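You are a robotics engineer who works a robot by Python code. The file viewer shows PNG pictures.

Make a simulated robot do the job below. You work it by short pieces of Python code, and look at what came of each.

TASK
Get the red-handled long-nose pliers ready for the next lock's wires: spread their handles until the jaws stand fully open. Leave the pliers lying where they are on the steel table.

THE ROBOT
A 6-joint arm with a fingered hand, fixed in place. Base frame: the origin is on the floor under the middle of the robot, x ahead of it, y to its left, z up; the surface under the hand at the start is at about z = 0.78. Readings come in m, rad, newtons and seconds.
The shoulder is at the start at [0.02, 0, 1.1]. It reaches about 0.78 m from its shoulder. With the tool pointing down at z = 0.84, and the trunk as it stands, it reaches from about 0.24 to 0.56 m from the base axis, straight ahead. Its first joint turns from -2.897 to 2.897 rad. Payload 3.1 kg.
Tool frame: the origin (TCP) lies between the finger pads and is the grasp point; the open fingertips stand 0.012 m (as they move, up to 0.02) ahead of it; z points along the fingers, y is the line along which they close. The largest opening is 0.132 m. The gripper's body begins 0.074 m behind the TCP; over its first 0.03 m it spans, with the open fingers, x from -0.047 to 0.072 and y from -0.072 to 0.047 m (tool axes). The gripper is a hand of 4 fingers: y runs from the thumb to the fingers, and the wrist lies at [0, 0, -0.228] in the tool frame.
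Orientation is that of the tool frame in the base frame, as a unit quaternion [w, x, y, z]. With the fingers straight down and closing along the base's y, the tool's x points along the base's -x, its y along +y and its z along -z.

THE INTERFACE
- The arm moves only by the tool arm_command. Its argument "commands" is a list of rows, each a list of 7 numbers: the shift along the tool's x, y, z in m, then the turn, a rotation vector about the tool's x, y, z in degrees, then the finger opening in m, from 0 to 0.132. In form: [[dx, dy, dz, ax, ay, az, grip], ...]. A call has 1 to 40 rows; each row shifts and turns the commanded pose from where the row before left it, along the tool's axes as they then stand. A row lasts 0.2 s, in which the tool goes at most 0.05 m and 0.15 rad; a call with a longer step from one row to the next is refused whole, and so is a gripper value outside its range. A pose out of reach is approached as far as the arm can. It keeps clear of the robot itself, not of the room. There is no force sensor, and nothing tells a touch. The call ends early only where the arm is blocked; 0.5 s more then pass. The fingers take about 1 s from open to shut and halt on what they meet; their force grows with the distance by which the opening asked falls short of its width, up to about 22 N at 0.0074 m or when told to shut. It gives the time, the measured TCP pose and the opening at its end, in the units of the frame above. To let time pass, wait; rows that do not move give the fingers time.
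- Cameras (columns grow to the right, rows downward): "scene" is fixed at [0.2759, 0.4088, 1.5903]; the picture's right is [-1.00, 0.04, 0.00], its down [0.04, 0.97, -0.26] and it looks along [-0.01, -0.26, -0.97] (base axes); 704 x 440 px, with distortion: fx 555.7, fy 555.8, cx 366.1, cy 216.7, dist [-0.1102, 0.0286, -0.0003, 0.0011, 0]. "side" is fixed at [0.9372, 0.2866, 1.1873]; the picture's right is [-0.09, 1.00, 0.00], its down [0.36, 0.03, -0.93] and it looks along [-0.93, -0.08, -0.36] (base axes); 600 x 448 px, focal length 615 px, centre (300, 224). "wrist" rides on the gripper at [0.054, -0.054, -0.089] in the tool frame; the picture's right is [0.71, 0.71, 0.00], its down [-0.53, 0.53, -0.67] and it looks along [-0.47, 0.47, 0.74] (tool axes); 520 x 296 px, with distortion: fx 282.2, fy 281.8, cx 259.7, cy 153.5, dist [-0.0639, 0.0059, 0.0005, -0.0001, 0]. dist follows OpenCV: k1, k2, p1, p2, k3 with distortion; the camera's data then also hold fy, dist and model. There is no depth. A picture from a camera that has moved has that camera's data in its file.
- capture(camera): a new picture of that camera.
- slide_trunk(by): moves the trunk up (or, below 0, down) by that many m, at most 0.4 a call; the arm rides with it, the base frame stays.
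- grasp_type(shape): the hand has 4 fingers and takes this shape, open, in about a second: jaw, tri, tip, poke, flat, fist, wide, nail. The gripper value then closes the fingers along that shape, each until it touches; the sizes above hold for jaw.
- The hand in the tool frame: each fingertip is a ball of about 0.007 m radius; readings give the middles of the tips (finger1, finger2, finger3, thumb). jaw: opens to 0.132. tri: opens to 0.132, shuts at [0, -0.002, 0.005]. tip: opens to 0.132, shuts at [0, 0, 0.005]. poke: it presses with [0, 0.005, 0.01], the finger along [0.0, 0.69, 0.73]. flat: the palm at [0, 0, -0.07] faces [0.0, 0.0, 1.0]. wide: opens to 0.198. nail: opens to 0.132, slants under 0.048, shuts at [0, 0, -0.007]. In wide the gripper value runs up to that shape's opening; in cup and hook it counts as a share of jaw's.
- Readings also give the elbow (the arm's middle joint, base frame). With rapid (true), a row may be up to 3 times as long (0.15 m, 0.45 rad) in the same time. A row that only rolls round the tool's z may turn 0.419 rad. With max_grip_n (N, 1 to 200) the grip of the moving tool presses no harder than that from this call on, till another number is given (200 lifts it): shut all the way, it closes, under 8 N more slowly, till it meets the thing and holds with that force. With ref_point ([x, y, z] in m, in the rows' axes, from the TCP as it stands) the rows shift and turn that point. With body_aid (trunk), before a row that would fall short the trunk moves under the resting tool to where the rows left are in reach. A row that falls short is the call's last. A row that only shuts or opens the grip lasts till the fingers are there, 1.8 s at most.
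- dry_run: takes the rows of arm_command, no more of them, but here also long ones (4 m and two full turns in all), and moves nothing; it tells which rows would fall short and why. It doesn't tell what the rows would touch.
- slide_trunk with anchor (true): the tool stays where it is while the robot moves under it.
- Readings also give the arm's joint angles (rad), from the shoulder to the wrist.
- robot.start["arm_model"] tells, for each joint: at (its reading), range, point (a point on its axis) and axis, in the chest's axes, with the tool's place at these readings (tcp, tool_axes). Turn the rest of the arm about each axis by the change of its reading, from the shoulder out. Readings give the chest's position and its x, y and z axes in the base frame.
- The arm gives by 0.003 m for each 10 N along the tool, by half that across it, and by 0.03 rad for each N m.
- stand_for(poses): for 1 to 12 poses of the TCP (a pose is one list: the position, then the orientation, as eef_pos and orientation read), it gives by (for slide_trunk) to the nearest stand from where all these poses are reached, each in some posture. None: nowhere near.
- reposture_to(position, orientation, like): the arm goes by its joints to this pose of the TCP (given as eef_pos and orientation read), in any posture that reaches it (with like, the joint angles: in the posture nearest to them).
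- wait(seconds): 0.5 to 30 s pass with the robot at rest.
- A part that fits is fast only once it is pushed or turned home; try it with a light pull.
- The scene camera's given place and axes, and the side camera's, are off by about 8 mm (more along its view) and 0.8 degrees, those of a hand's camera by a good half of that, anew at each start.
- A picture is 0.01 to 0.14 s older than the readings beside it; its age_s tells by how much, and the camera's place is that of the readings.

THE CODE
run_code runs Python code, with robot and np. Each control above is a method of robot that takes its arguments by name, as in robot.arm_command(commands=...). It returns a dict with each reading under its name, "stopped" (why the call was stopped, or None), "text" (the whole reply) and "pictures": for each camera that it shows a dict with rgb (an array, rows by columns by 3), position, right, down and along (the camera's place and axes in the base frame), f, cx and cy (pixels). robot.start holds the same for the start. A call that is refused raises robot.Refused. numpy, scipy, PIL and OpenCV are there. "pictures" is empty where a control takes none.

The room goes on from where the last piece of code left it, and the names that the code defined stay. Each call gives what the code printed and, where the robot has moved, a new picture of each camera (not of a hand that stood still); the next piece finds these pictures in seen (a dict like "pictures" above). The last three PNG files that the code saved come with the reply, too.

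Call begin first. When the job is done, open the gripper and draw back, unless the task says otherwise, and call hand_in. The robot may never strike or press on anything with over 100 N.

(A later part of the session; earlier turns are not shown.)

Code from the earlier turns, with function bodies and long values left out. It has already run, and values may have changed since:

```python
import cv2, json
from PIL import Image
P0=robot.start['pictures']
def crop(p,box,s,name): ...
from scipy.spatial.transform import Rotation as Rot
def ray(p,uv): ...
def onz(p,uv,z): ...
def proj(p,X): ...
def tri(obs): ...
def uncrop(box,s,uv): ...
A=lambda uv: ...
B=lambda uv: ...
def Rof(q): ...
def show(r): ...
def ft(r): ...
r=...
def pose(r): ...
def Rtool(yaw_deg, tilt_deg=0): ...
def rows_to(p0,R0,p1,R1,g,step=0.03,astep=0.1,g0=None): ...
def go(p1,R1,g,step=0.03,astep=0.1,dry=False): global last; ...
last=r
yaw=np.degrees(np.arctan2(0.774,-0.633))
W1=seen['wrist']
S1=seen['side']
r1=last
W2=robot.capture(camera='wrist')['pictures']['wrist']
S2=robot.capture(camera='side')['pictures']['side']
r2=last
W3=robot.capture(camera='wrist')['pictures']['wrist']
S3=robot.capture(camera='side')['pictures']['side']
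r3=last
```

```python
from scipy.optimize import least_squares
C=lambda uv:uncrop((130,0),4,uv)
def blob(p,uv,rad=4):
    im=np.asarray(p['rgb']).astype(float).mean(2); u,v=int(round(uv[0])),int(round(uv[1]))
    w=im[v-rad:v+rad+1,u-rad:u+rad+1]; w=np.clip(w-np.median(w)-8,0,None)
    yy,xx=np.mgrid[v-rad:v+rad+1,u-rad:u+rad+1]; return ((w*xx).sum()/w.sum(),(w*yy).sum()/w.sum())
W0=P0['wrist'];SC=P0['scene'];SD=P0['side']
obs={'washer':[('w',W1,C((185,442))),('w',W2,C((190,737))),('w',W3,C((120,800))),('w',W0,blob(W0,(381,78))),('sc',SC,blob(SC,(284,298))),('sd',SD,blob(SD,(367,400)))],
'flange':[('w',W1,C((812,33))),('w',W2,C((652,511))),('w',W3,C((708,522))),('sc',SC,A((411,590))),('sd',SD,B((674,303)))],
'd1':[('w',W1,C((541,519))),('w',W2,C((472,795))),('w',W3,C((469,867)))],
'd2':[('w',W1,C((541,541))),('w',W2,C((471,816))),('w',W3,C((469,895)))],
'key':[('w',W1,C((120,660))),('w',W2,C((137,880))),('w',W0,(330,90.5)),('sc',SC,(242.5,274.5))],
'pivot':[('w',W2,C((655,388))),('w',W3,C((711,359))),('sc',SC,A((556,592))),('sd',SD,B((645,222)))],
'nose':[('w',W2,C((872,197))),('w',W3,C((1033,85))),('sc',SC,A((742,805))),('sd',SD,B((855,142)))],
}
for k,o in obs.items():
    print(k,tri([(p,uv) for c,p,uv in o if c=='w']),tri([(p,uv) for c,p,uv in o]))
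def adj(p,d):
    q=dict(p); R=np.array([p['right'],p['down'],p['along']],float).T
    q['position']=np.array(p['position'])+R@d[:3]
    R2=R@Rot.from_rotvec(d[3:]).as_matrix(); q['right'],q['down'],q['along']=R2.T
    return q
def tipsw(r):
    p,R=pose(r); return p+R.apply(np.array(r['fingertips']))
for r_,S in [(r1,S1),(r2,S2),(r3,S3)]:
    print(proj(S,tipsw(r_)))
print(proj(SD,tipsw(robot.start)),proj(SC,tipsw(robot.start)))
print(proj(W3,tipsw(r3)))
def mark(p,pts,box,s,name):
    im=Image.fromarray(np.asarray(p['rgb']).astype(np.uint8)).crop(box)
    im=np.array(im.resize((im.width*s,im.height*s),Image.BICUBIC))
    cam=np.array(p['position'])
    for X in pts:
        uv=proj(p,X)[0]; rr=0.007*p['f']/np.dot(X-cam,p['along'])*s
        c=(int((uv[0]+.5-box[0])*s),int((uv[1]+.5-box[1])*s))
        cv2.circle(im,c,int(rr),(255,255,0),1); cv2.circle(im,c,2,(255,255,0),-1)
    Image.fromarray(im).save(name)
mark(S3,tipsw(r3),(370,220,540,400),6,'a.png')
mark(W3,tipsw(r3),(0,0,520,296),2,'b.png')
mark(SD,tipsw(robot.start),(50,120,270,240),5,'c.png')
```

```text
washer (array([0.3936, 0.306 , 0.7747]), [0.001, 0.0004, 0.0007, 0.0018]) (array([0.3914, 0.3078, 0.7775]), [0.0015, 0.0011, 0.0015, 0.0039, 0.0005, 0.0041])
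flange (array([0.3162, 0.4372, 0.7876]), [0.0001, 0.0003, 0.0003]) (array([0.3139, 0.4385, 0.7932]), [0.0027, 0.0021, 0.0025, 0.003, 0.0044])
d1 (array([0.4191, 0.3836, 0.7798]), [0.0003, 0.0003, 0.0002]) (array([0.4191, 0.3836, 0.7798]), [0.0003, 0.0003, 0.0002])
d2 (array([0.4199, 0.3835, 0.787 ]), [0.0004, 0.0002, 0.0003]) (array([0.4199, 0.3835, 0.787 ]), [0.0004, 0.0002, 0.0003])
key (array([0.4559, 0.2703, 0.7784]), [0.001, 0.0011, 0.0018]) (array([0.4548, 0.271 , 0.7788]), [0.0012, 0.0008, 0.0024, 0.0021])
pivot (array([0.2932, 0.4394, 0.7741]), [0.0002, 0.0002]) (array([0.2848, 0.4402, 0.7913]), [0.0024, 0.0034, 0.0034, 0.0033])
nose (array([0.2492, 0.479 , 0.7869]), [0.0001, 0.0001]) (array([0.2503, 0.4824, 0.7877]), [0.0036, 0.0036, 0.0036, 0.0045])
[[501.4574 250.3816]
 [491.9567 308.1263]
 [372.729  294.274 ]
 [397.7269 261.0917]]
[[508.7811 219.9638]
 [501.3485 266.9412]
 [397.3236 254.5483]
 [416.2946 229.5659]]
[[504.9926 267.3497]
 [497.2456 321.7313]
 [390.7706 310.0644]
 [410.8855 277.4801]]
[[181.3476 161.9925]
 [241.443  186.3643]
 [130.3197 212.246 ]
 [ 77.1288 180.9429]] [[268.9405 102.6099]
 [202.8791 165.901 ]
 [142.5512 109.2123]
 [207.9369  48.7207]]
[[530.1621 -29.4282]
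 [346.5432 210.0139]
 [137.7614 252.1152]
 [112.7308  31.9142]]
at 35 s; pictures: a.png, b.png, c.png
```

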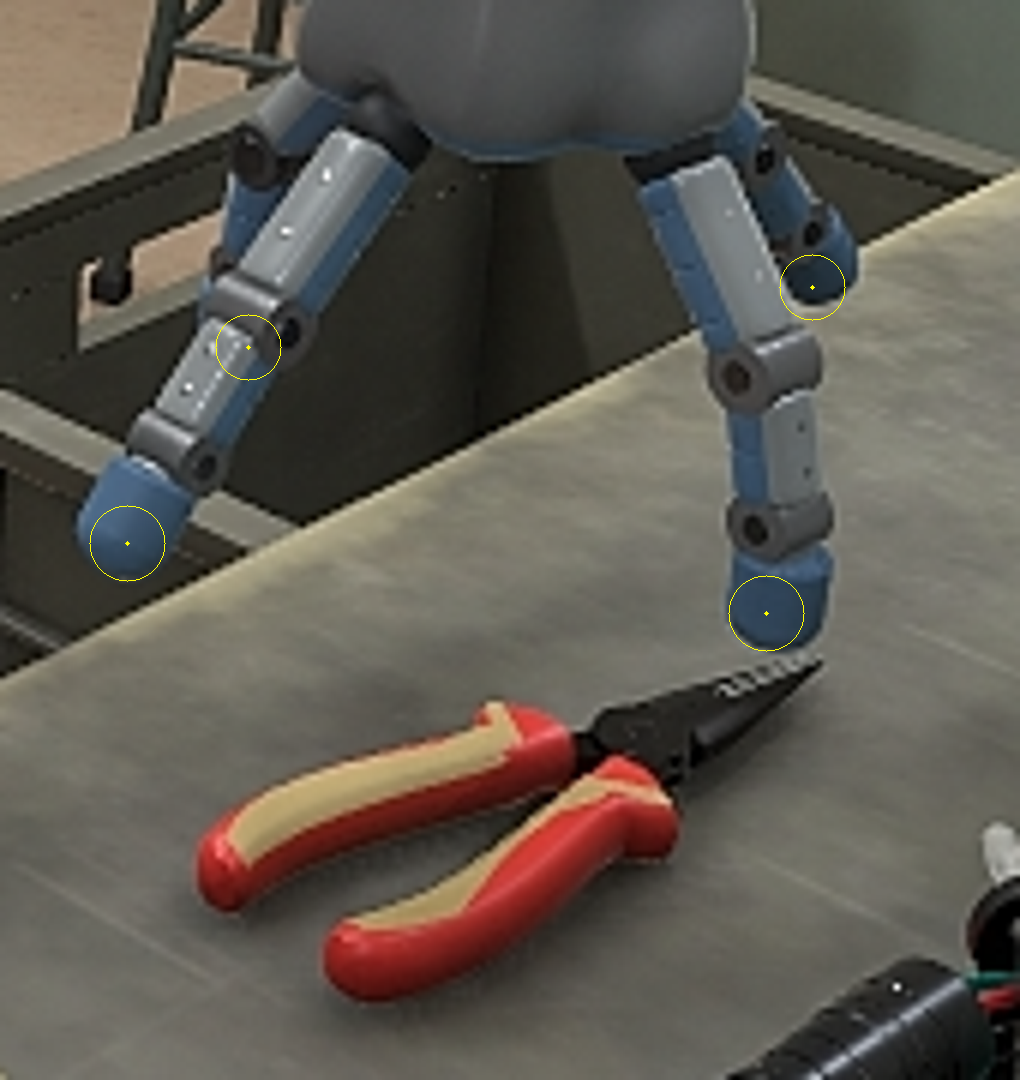

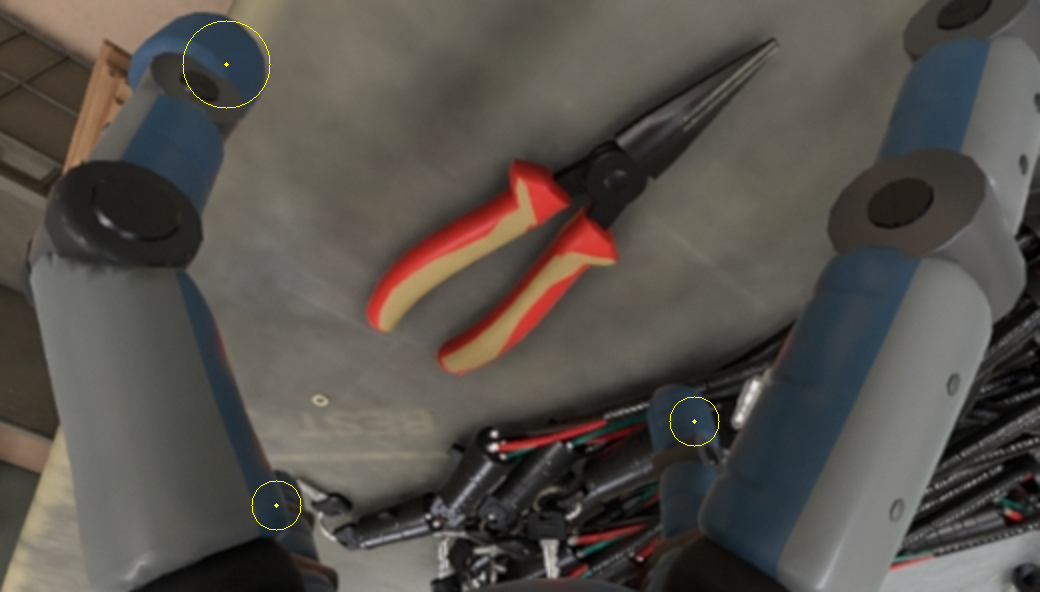

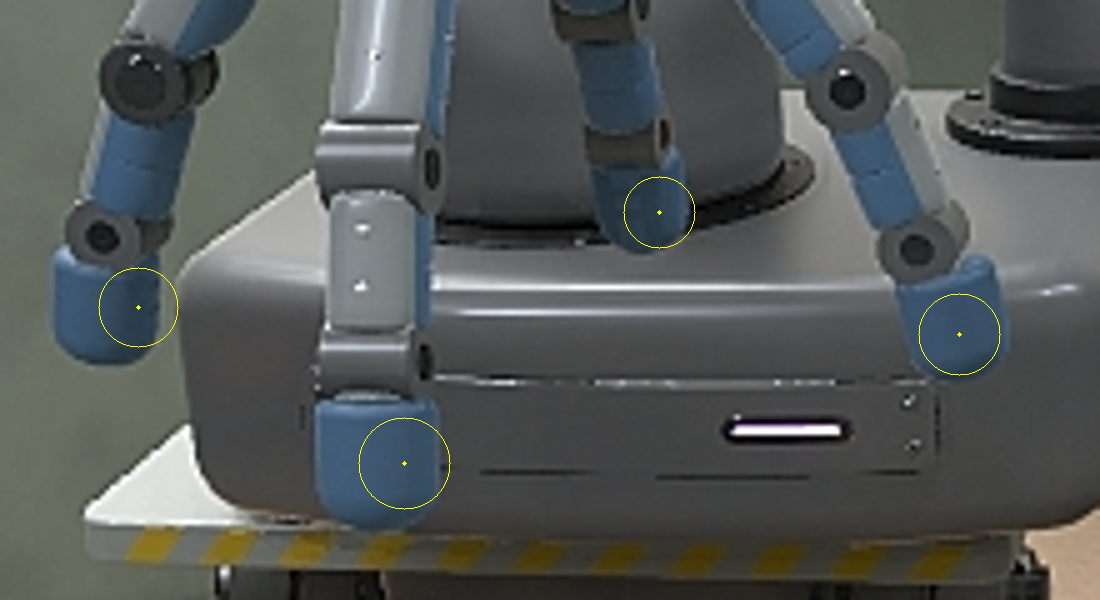

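```python
T0=tipsw(robot.start); T3=tipsw(r3)
cS=lambda uv:uncrop((50,120),5,uv); cS3=lambda uv:uncrop((370,220),6,uv)
known=[('sd',SD,T0[0],cS((640,213)),1.5),('sd',SD,T0[2],cS((378,472)),1.5),
       ('sd',SD,(T0[1]+T0[3])/2,None,1.5),
       ('sd',S3,T3[2],cS3((127,533)),1.5),('sd',S3,T3[1],cS3((772,606)),1.5),('sd',S3,T3[0],cS3((820,270)),2),
       ('sc',SC,T0[1],(203,164),2.),('sc',SC,T0[2],(141,105),2.),('sc',SC,T0[0],(272,100),2.)]
known=[k for k in known if k[3] is not None]
names=list(obs); X0=np.array([tri([(p,uv) for c,p,uv in obs[k]])[0] for k in names])
def res(x):
    d={'w':x[:6],'sc':x[6:12],'sd':x[12:18]}; X=x[18:].reshape(-1,3); out=[]
    for k,Xk in zip(names,X):
        for c,p,uv in obs[k]:
            s={'washer':0.5,'pivot':1.5}.get(k,0.8)
            out+=list((proj(adj(p,d[c]),Xk)[0]-uv)/s)
    for c,p,Xk,uv,s in known: out+=list((proj(adj(p,d[c]),Xk)[0]-uv)/s)
    out+=list(x[:3]/0.003)+list(x[3:6]/0.005)+list(x[6:9]/0.005)+list(x[9:12]/0.009)+list(x[12:15]/0.005)+list(x[15:18]/0.009)
    return np.array(out)
sol=least_squares(res,np.r_[np.zeros(18),X0.ravel()],x_scale=0.01)
D={'w':sol.x[:6],'sc':sol.x[6:12],'sd':sol.x[12:18]}; print(D,sol.cost,len(sol.fun))
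cov=np.linalg.inv(sol.jac.T@sol.jac); sd=np.sqrt(np.diag(cov))[18:].reshape(-1,3)
PT=dict(zip(names,sol.x[18:].reshape(-1,3)))
for k,s in zip(names,sd): print(k,PT[k],s)
def ortho(p,z,org,yawd,name=None,ext=(-0.16,0.09,-0.11,0.11),res_=0.00025,marks=()):
    # picture: right = along yaw (u), down = tool y side
    a=np.radians(yawd); u=np.array([np.cos(a),np.sin(a),0]); v=np.array([np.sin(a),-np.cos(a),0])
    us=np.arange(ext[0],ext[1],res_); vs=np.arange(ext[2],ext[3],res_)
    U,V=np.meshgrid(us,vs); X=np.array([org[0],org[1],z])+U[...,None]*u+V[...,None]*v
    R=np.array([p['right'],p['down'],p['along']],float); c=(X-np.array(p['position']))@R.T
    x=c[...,0]/c[...,2]; y=c[...,1]/c[...,2]; k=np.array(p.get('dist',np.zeros(5))); r2_=x*x+y*y
    f=1+k[0]*r2_+k[1]*r2_**2
    xd=x*f+2*k[2]*x*y+k[3]*(r2_+2*x*x); yd=y*f+k[2]*(r2_+2*y*y)+2*k[3]*x*y
    im=cv2.remap(np.asarray(p['rgb']).astype(np.uint8),(xd*p['f']+p['cx']).astype(np.float32),(yd*p.get('fy',p['f'])+p['cy']).astype(np.float32),cv2.INTER_CUBIC)
    raw=im.copy()
    for t in np.arange(-0.2,0.2,0.01):
        i=int(round((t-ext[0])/res_)); j=int(round((t-ext[2])/res_))
        al=0.5 if abs(t)<1e-6 else 0.15
        if 0<=i<im.shape[1]: im[:,i]=im[:,i]*(1-al)+255*al; cv2.putText(im,str(int(round(t*100))),(i+2,12),0,0.4,(255,255,0))
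        if 0<=j<im.shape[0]: im[j]=im[j]*(1-al)+255*al; cv2.putText(im,str(int(round(t*100))),(2,j-2),0,0.4,(255,255,0))
    for m in marks:
        d=np.array(m)-np.array([org[0],org[1],z]); cv2.circle(im,(int((d@u-ext[0])/res_),int((d@v-ext[2])/res_)),int(0.007/res_),(0,255,255),1)
    if name: Image.fromarray(im).save(name)
    return raw
piv=PT['pivot'].copy()
ortho(adj(SC,D['sc']),0.787,piv,yaw,'a.png'); ortho(adj(W3,D['w']),0.787,piv,yaw,'b.png'); ortho(adj(W1,D['w']),0.787,piv,yaw,'c.png');
```

```text
{'w': array([ 0.0038,  0.0009, -0.0046,  0.0004,  0.0012,  0.0058]), 'sc': array([ 0.0001,  0.0008,  0.0013,  0.    , -0.0003, -0.0095]), 'sd': array([ 0.0031, -0.0014,  0.0037, -0.0037, -0.0022,  0.0102])} 11.003596818093786 92
washer [0.3902 0.3102 0.7787] [0.0012 0.0008 0.0015]
flange [0.3139 0.4416 0.7924] [0.0014 0.0009 0.0015]
d1 [0.4169 0.3878 0.7838] [0.0028 0.0009 0.0026]
d2 [0.4177 0.3877 0.7909] [0.0028 0.0009 0.0025]
key [0.4522 0.2744 0.7818] [0.0013 0.001  0.002 ]
pivot [0.2846 0.4425 0.7896] [0.0016 0.001  0.002 ]
nose [0.2493 0.4854 0.7861] [0.0014 0.0009 0.0017]
at 35 s; pictures: a.png, b.png, c.png
```

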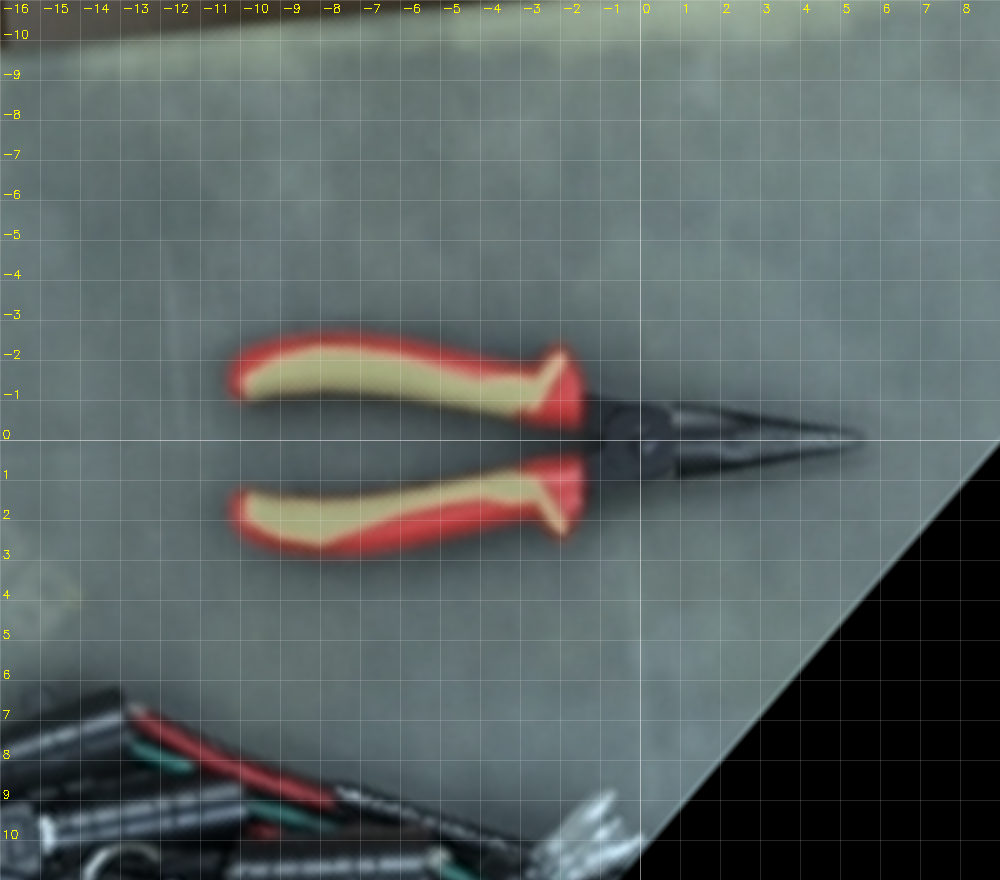

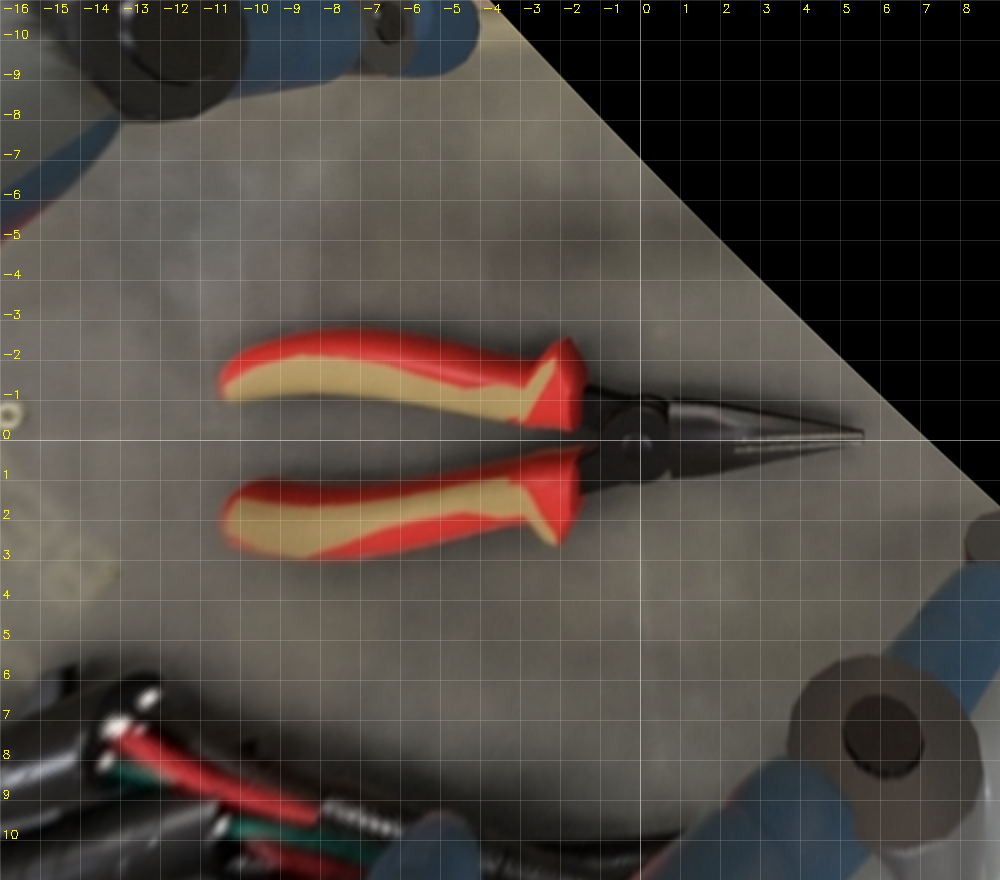

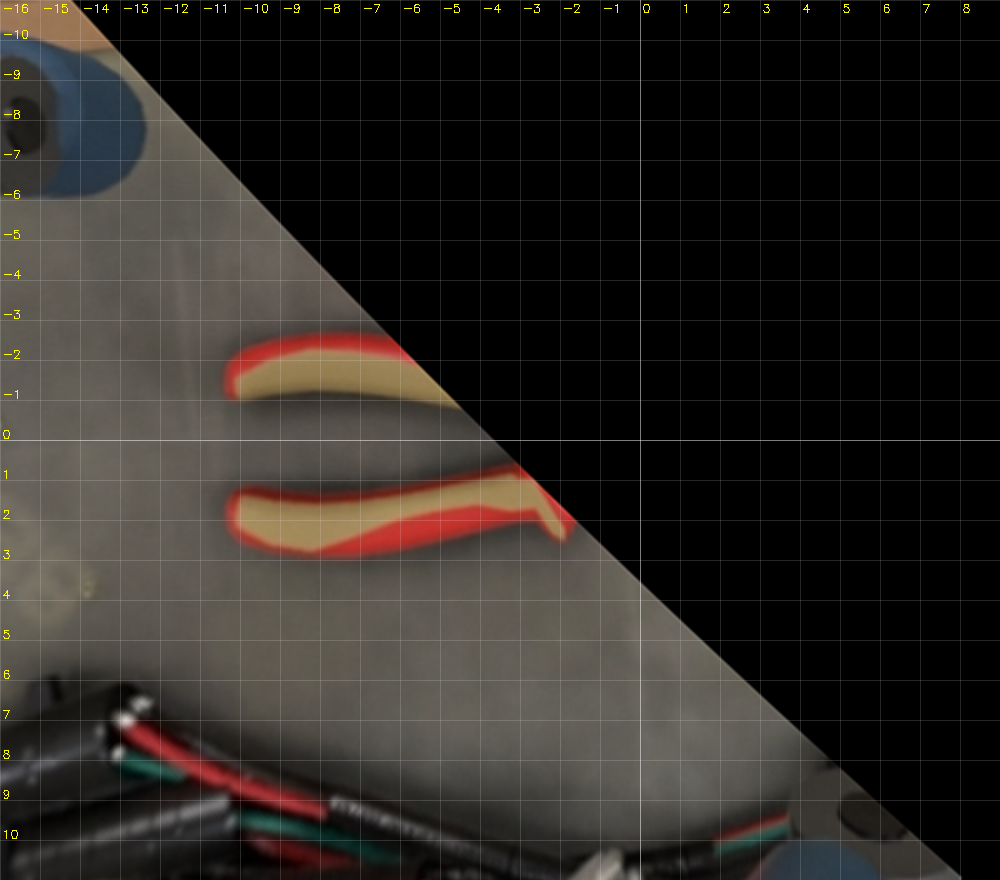

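```python
a=np.radians(yaw); U=np.array([np.cos(a),np.sin(a),0]); V=np.array([np.sin(a),-np.cos(a),0])
def PL(u,v,z): return np.array([piv[0],piv[1],0])+u*U+v*V+np.array([0,0,z])
def uvz(X):
    d=np.atleast_2d(X)-np.array([piv[0],piv[1],0]); return np.c_[d@U,d@V,d[:,2]]
RT=Rtool(yaw+0.8,4); print(RT.as_matrix())
last=robot.arm_command(commands=[[0,0,0,0,0,0,0.02]]); ft(last)
last=robot.arm_command(commands=[[0,0,0,0,0,0,0.002]]); ft(last)
last=robot.wait(seconds=1.5); ft(last)
go(PL(-0.078,0.001,0.85),RT,0.002,step=0.015)
go(PL(-0.078,0.001,0.82),RT,0.002,step=0.01)
last=robot.wait(seconds=0.6); print(uvz(np.array(last['eef_pos']))); print(uvz(tipsw(last)))
def look(z=0.787):
    w=robot.capture(camera='wrist')['pictures']['wrist']; s=robot.capture(camera='side')['pictures']['side']
    crop(s,(370,290,540,410),6,'a.png'); crop(w,(130,0,450,230),3,'b.png'); ortho(adj(w,D['w']),z,piv,yaw,'c.png')
    return w,s
w,s=look()
```

```text
[[-0.6423  0.7652 -0.0449]
 [ 0.7633  0.6438  0.0534]
 [ 0.0698  0.     -0.9976]]
37.7 0.0198 [[0.0955, 0.0, -0.0072], [-0.0004, 0.0154, 0.0043], [-0.0961, -0.0001, -0.0088], [-0.0006, -0.0159, 0.0053]] None
38.8 0.0 [[0.0957, 0.0001, -0.0087], [0.0006, 0.0047, 0.0046], [-0.0944, -0.0003, -0.0082], [-0.0001, -0.0033, 0.0053]] None
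40.3 0.0 [[0.0766, -0.0002, 0.0039], [0.0006, 0.0047, 0.0046], [-0.0761, 0.0005, 0.0037], [-0.0003, -0.0013, 0.0046]] None
{'time_s': 41.6, 'eef_pos': [0.3333, 0.3822, 0.852], 'orientation': [-0.034, 0.424, 0.905, 0.012], 'grip_width': 0.0, 'fingertips': [[0.0742, -0.0001, 0.004], [0.0006, 0.0047, 0.0046], [-0.0758, 0.0, 0.0036], [-0.0003, -0.0013, 0.0046]], 'joint angles': [-0.85, 1.03, 0.0, 1.171, 0.087, 0.934, 0.103], 'stopped': None}
{'time_s': 42.8, 'eef_pos': [0.3357, 0.3832, 0.818], 'orientation': [-0.031, 0.423, 0.906, 0.016], 'grip_width': 0.0, 'fingertips': [[0.0742, -0.0001, 0.004], [0.0006, 0.0047, 0.0046], [-0.0758, 0.0, 0.0036], [-0.0003, -0.0013, 0.0046]], 'joint angles': [-0.85, 1.105, 0.0, 1.157, 0.089, 0.866, 0.098], 'stopped': None}
[[-0.0782  0.0018  0.8175]]
[[-0.0039  0.001   0.8187]
 [-0.0772  0.0065  0.813 ]
 [-0.1535  0.0025  0.8086]
 [-0.0782  0.0005  0.8129]]
at 43 s; pictures: scene, wrist, side, a.png, b.png, c.png
```

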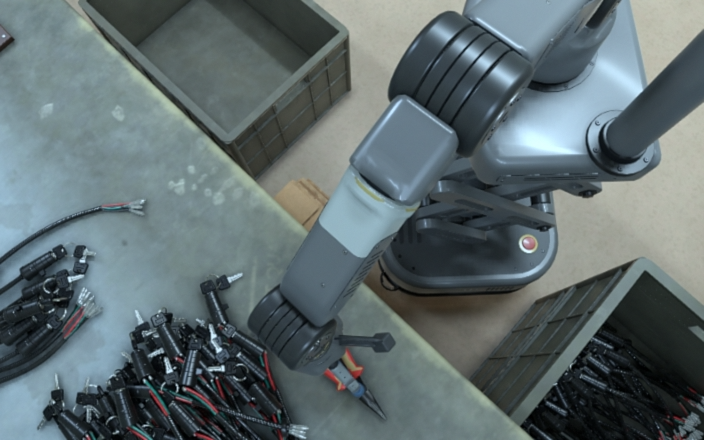

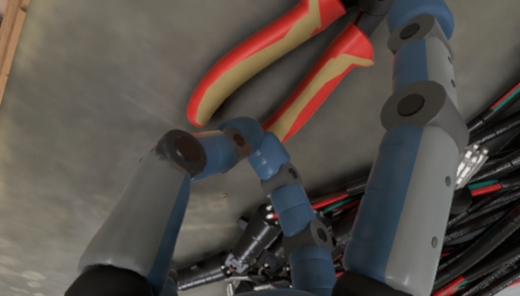

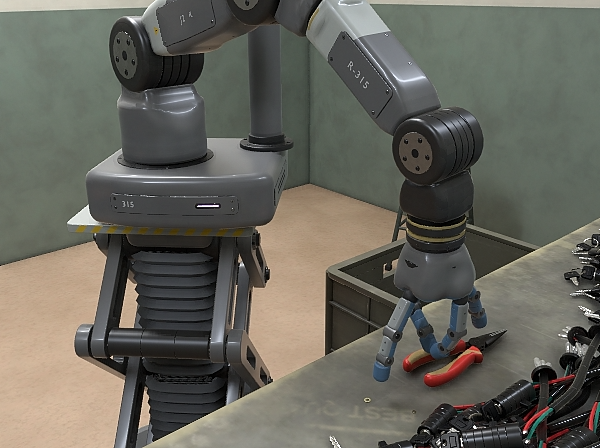

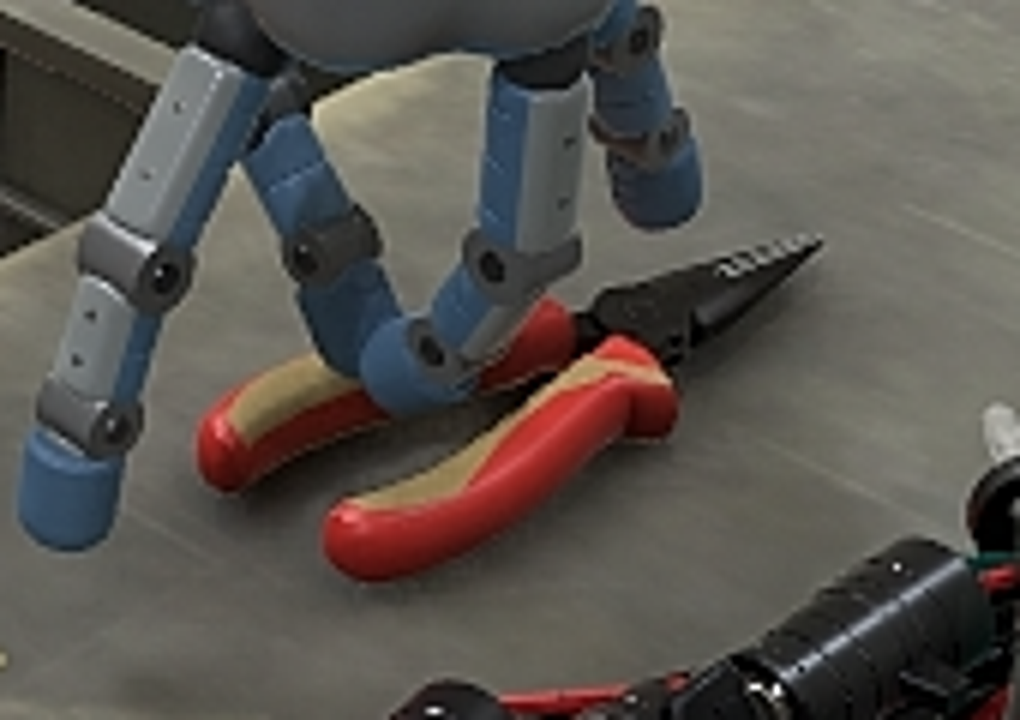

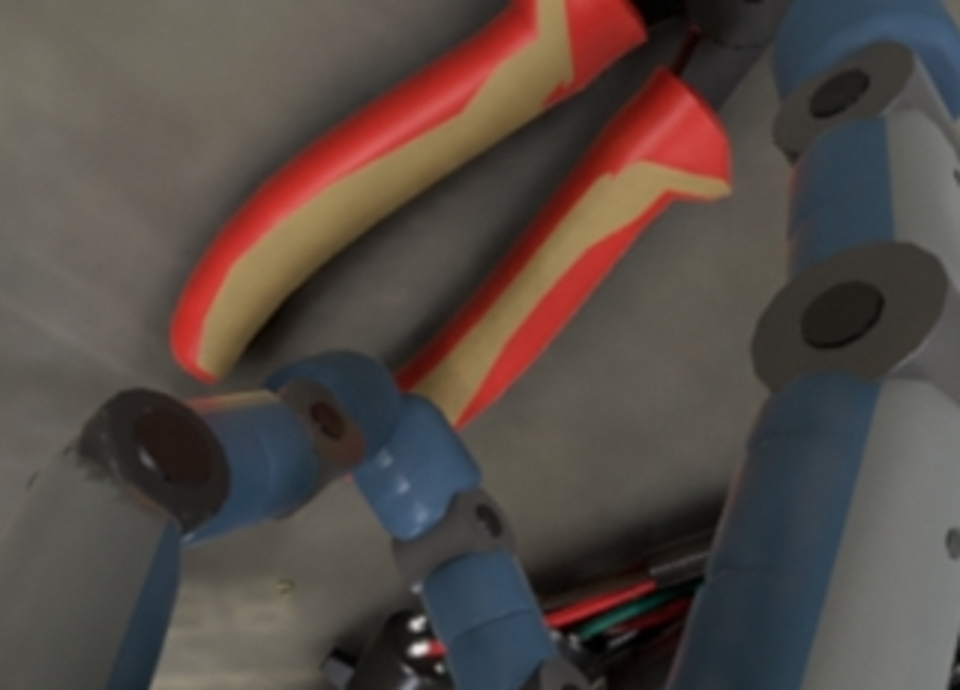

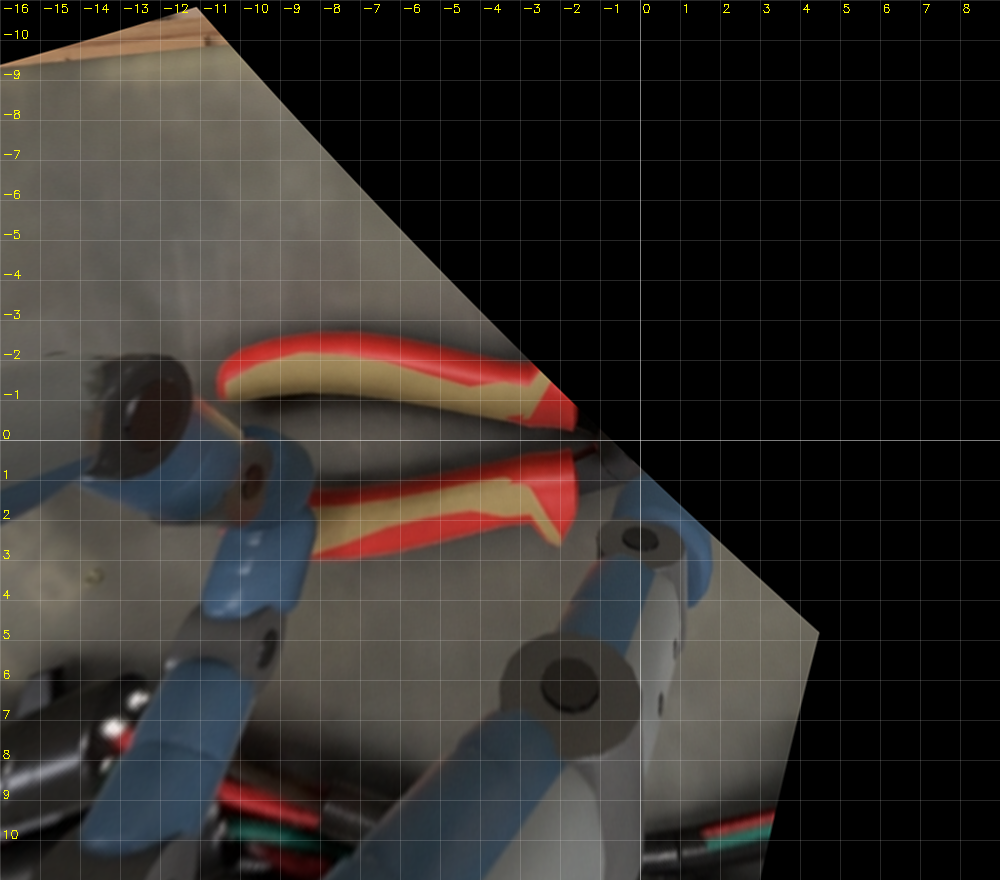

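```python
def rel(du,dv,dz,g,n=1,g0=None,**kw):
    global last
    p0,R0=pose(last); d=du*U+dv*V+np.array([0,0,dz])
    dt=R0.inv().apply(d/n)
    rows=[[*map(float,dt),0,0,0,float(g if g0 is None else g0+(g-g0)*(i+1)/n)] for i in range(n)]
    last=robot.arm_command(commands=rows,**kw)
    return last
def rep():
    print(last['time_s'],'tcp',uvz(np.array(last['eef_pos']))[0],'g',last['grip_width'],last['stopped'],'tips',uvz(tipsw(last)).round(4).tolist())
rel(0,-0.002,-0.008,0.002,n=3); last=robot.wait(seconds=0.5); rep()
rel(0,0,-0.005,0.002,n=3); last=robot.wait(seconds=0.5); rep()
rel(0,0,-0.003,0.002,n=3); last=robot.wait(seconds=0.5); rep()
w,s=look()
```

```text
44.9 tcp [-0.0776  0.0003  0.8089] g 0.0 None tips [[-0.0033, -0.0005, 0.8101], [-0.0767, 0.005, 0.8044], [-0.153, 0.001, 0.8], [-0.0776, -0.001, 0.8043]]
46.3 tcp [-0.0784 -0.0011  0.805 ] g 0.0 None tips [[-0.0041, -0.0019, 0.8062], [-0.0774, 0.0036, 0.8005], [-0.1538, -0.0004, 0.7961], [-0.0784, -0.0024, 0.8004]]
47.4 tcp [-0.0767 -0.0002  0.803 ] g 0.0 None tips [[-0.0024, -0.001, 0.8042], [-0.0757, 0.0045, 0.7985], [-0.152, 0.0005, 0.7941], [-0.0767, -0.0015, 0.7984]]
at 47 s; pictures: scene, wrist, side, a.png, b.png, c.png
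```

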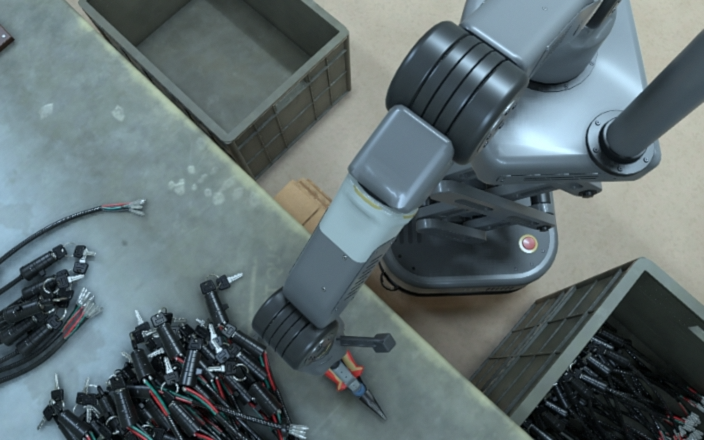

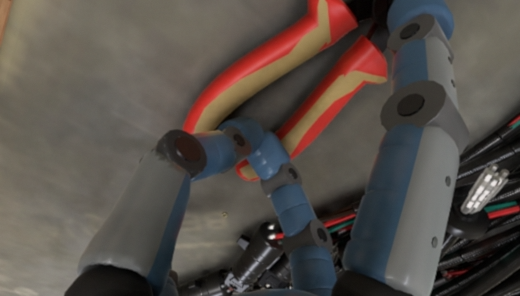

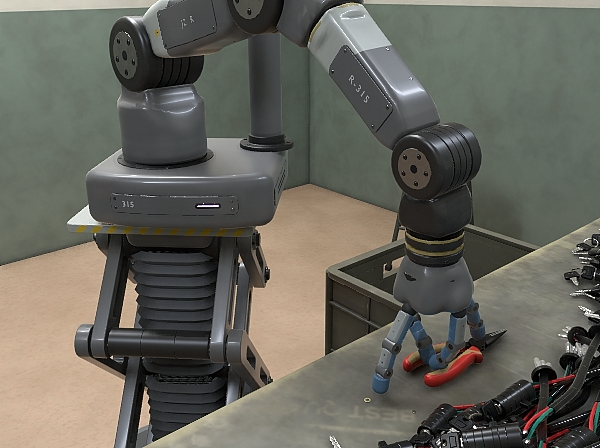

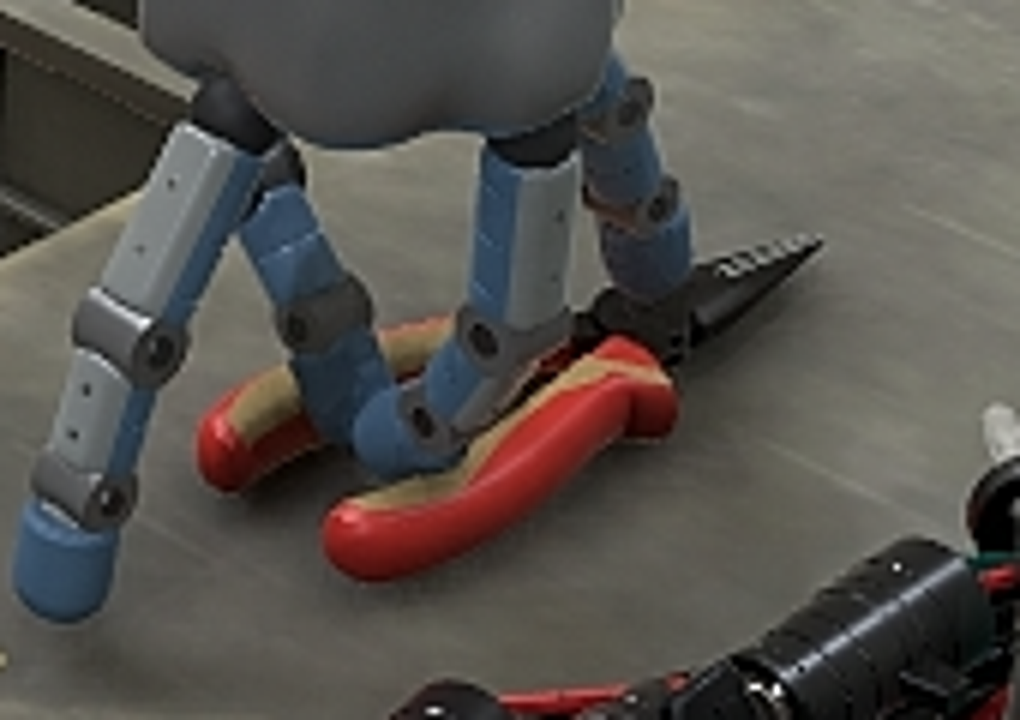

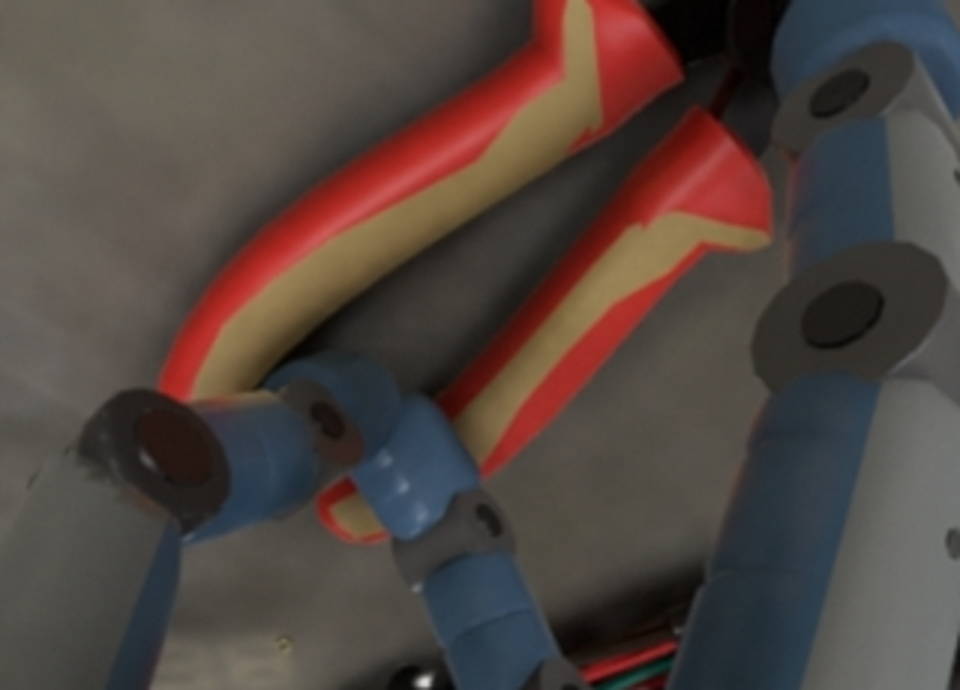

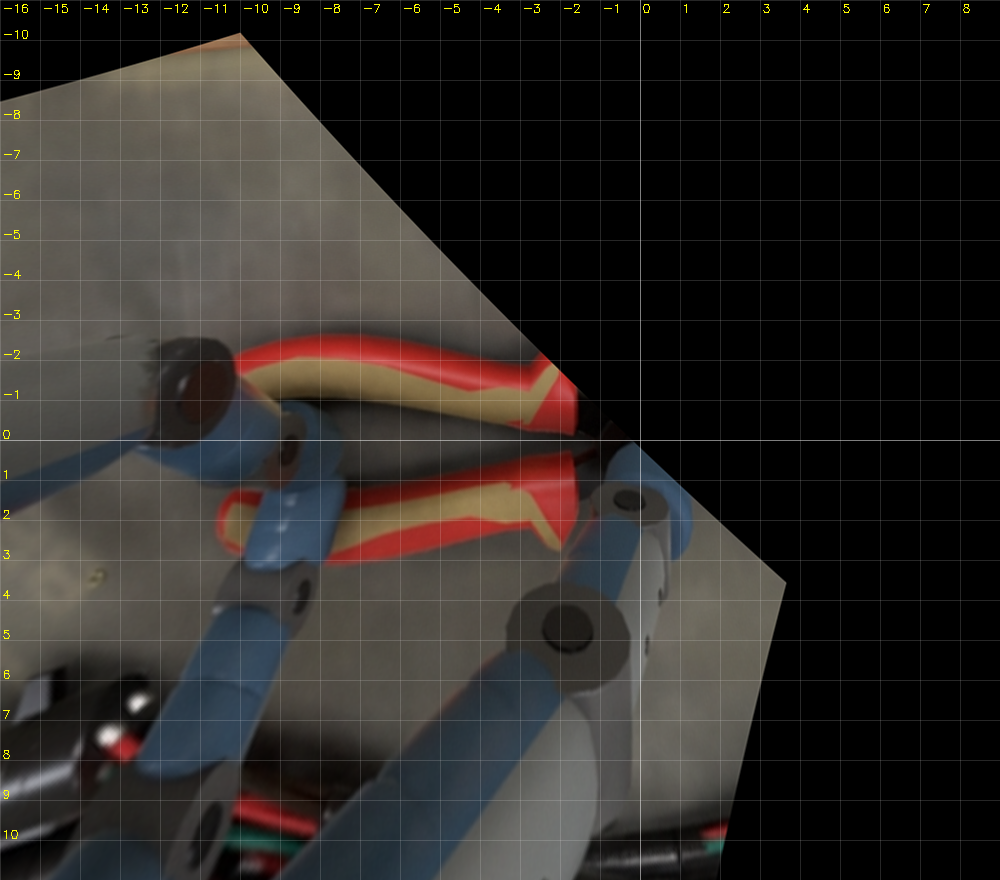

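```python
rel(0,0,-0.003,0.002,n=3); last=robot.wait(seconds=0.5); rep()
w,s=look(); crop(s,(370,290,540,410),6,'d.png')
rel(0,0,0,0.005,n=1,max_grip_n=8); rep(); last=robot.wait(seconds=1.0); rep()
w=robot.capture(camera='wrist')['pictures']['wrist']; s=robot.capture(camera='side')['pictures']['side']
crop(s,(370,290,540,410),6,'a.png'); ortho(adj(w,D['w']),0.787,piv,yaw,'c.png');
```

```text
48.8 tcp [-0.0773  0.0002  0.7976] g 0.0 None tips [[-0.003, -0.0005, 0.7988], [-0.0764, 0.005, 0.7931], [-0.1527, 0.001, 0.7887], [-0.0773, -0.001, 0.793]]
50.1 tcp [-0.0773  0.0001  0.7975] g 0.0052 None tips [[0.0156, -0.0005, 0.8111], [-0.0767, 0.0083, 0.7927], [-0.1709, 0.0009, 0.7972], [-0.0772, -0.009, 0.7928]]
51.1 tcp [-0.0773  0.0002  0.7979] g 0.0037 None tips [[0.0131, -0.0005, 0.8092], [-0.077, 0.0095, 0.7911], [-0.1673, 0.0014, 0.7954], [-0.0772, -0.0088, 0.7932]]
at 51 s; pictures: scene, wrist, side, d.png, a.png, c.png
```

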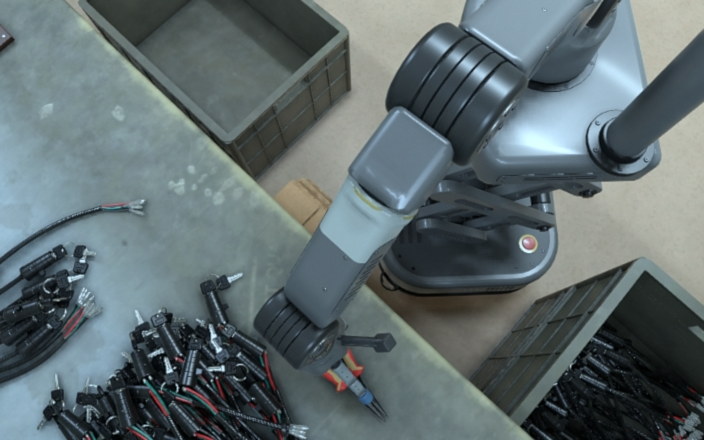

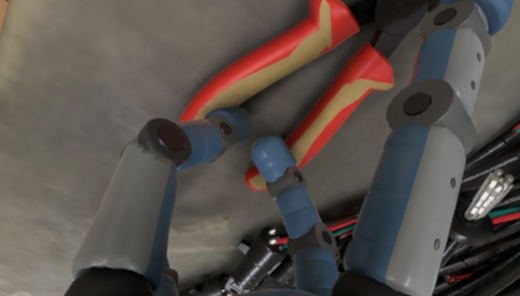

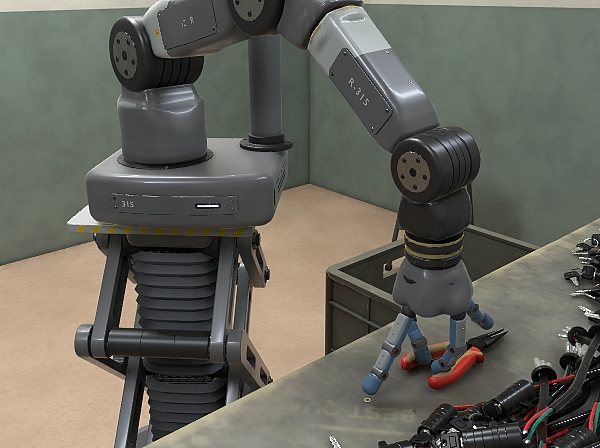

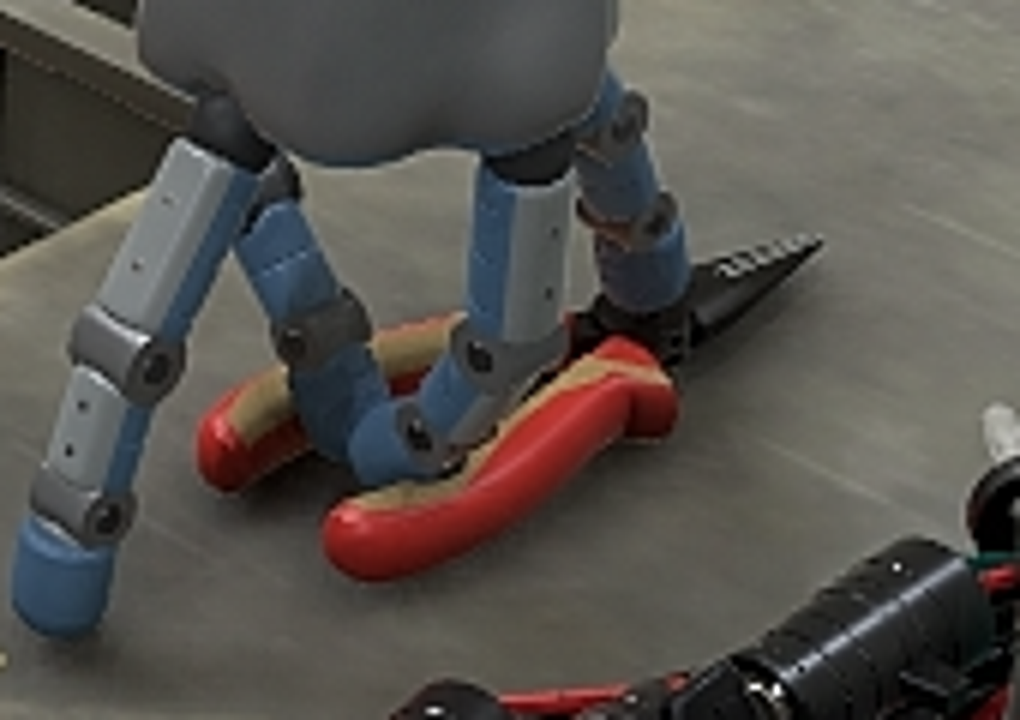

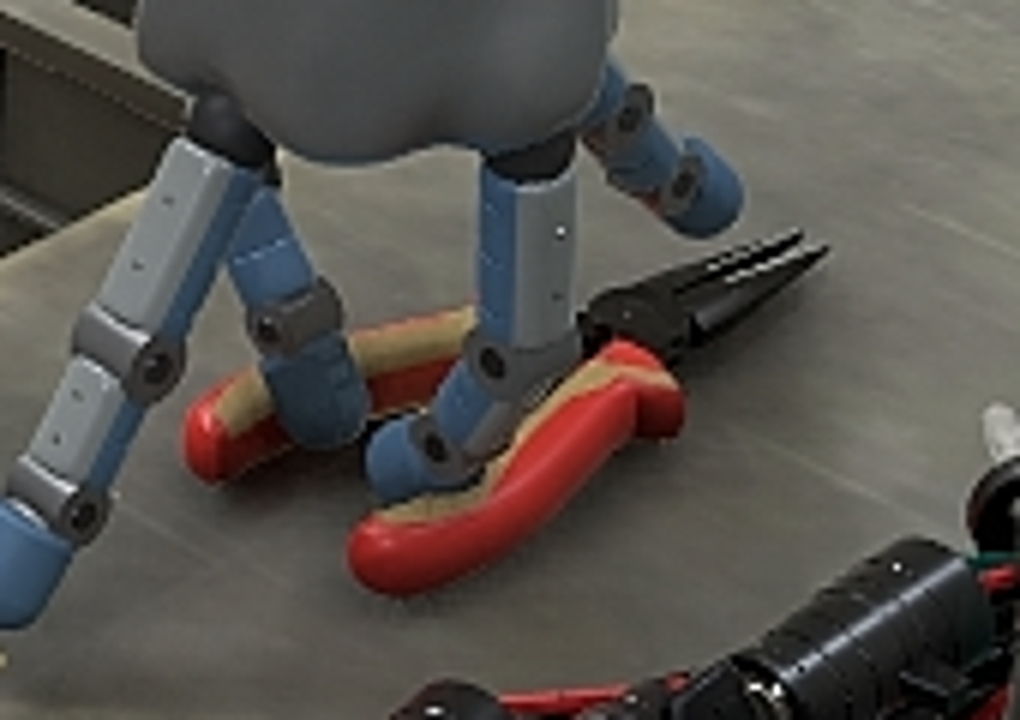

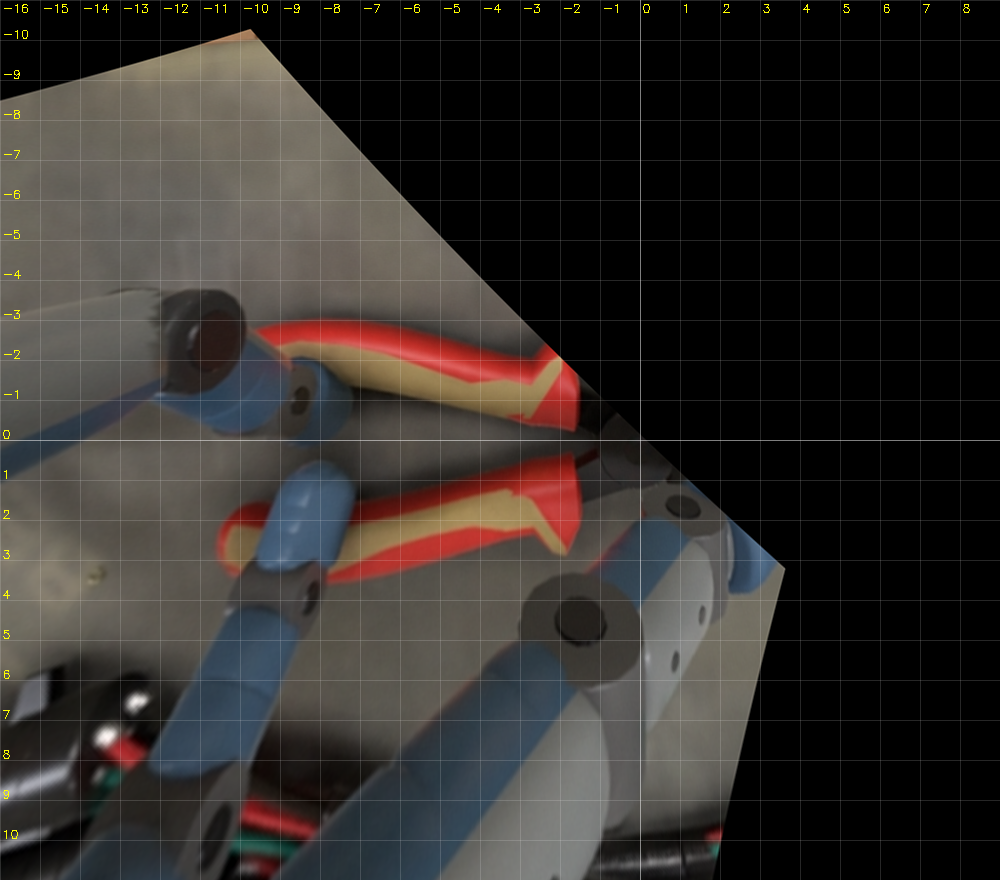

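```python
rel(0,0,0,0.010); rep()
rel(0,0,0,0.016); rep(); last=robot.wait(seconds=0.6); rep()
rel(0,0,0,0.010); rep()
rel(0,0,-0.004,0.010,n=3); last=robot.wait(seconds=0.6); rep()
w,s=look()
```

```text
51.7 tcp [-0.0773  0.0002  0.7975] g 0.0119 None tips [[0.0149, -0.0009, 0.8103], [-0.077, 0.0132, 0.7927], [-0.1709, 0.0004, 0.7967], [-0.0769, -0.0114, 0.7927]]
52.4 tcp [-0.0774  0.0006  0.7974] g 0.0156 None tips [[0.0136, -0.0003, 0.808], [-0.0764, 0.0148, 0.793], [-0.171, 0.0006, 0.7963], [-0.0767, -0.0133, 0.7923]]
53.0 tcp [-0.0774  0.0003  0.7975] g 0.0156 None tips [[0.0136, -0.0005, 0.808], [-0.0765, 0.0145, 0.7931], [-0.171, 0.0009, 0.7972], [-0.0773, -0.0146, 0.7922]]
54.1 tcp [-0.0773  0.0003  0.7972] g 0.0108 None tips [[0.0171, -0.0004, 0.8119], [-0.0765, 0.0069, 0.7952], [-0.1726, 0.0017, 0.7982], [-0.0767, -0.0092, 0.7942]]
55.6 tcp [-0.0781  0.0003  0.7967] g 0.0091 None tips [[0.0163, -0.0006, 0.8111], [-0.0773, 0.0113, 0.7918], [-0.1734, 0.0014, 0.7977], [-0.0768, -0.012, 0.79]]
at 56 s; pictures: scene, wrist, side, a.png, b.png, c.png
```

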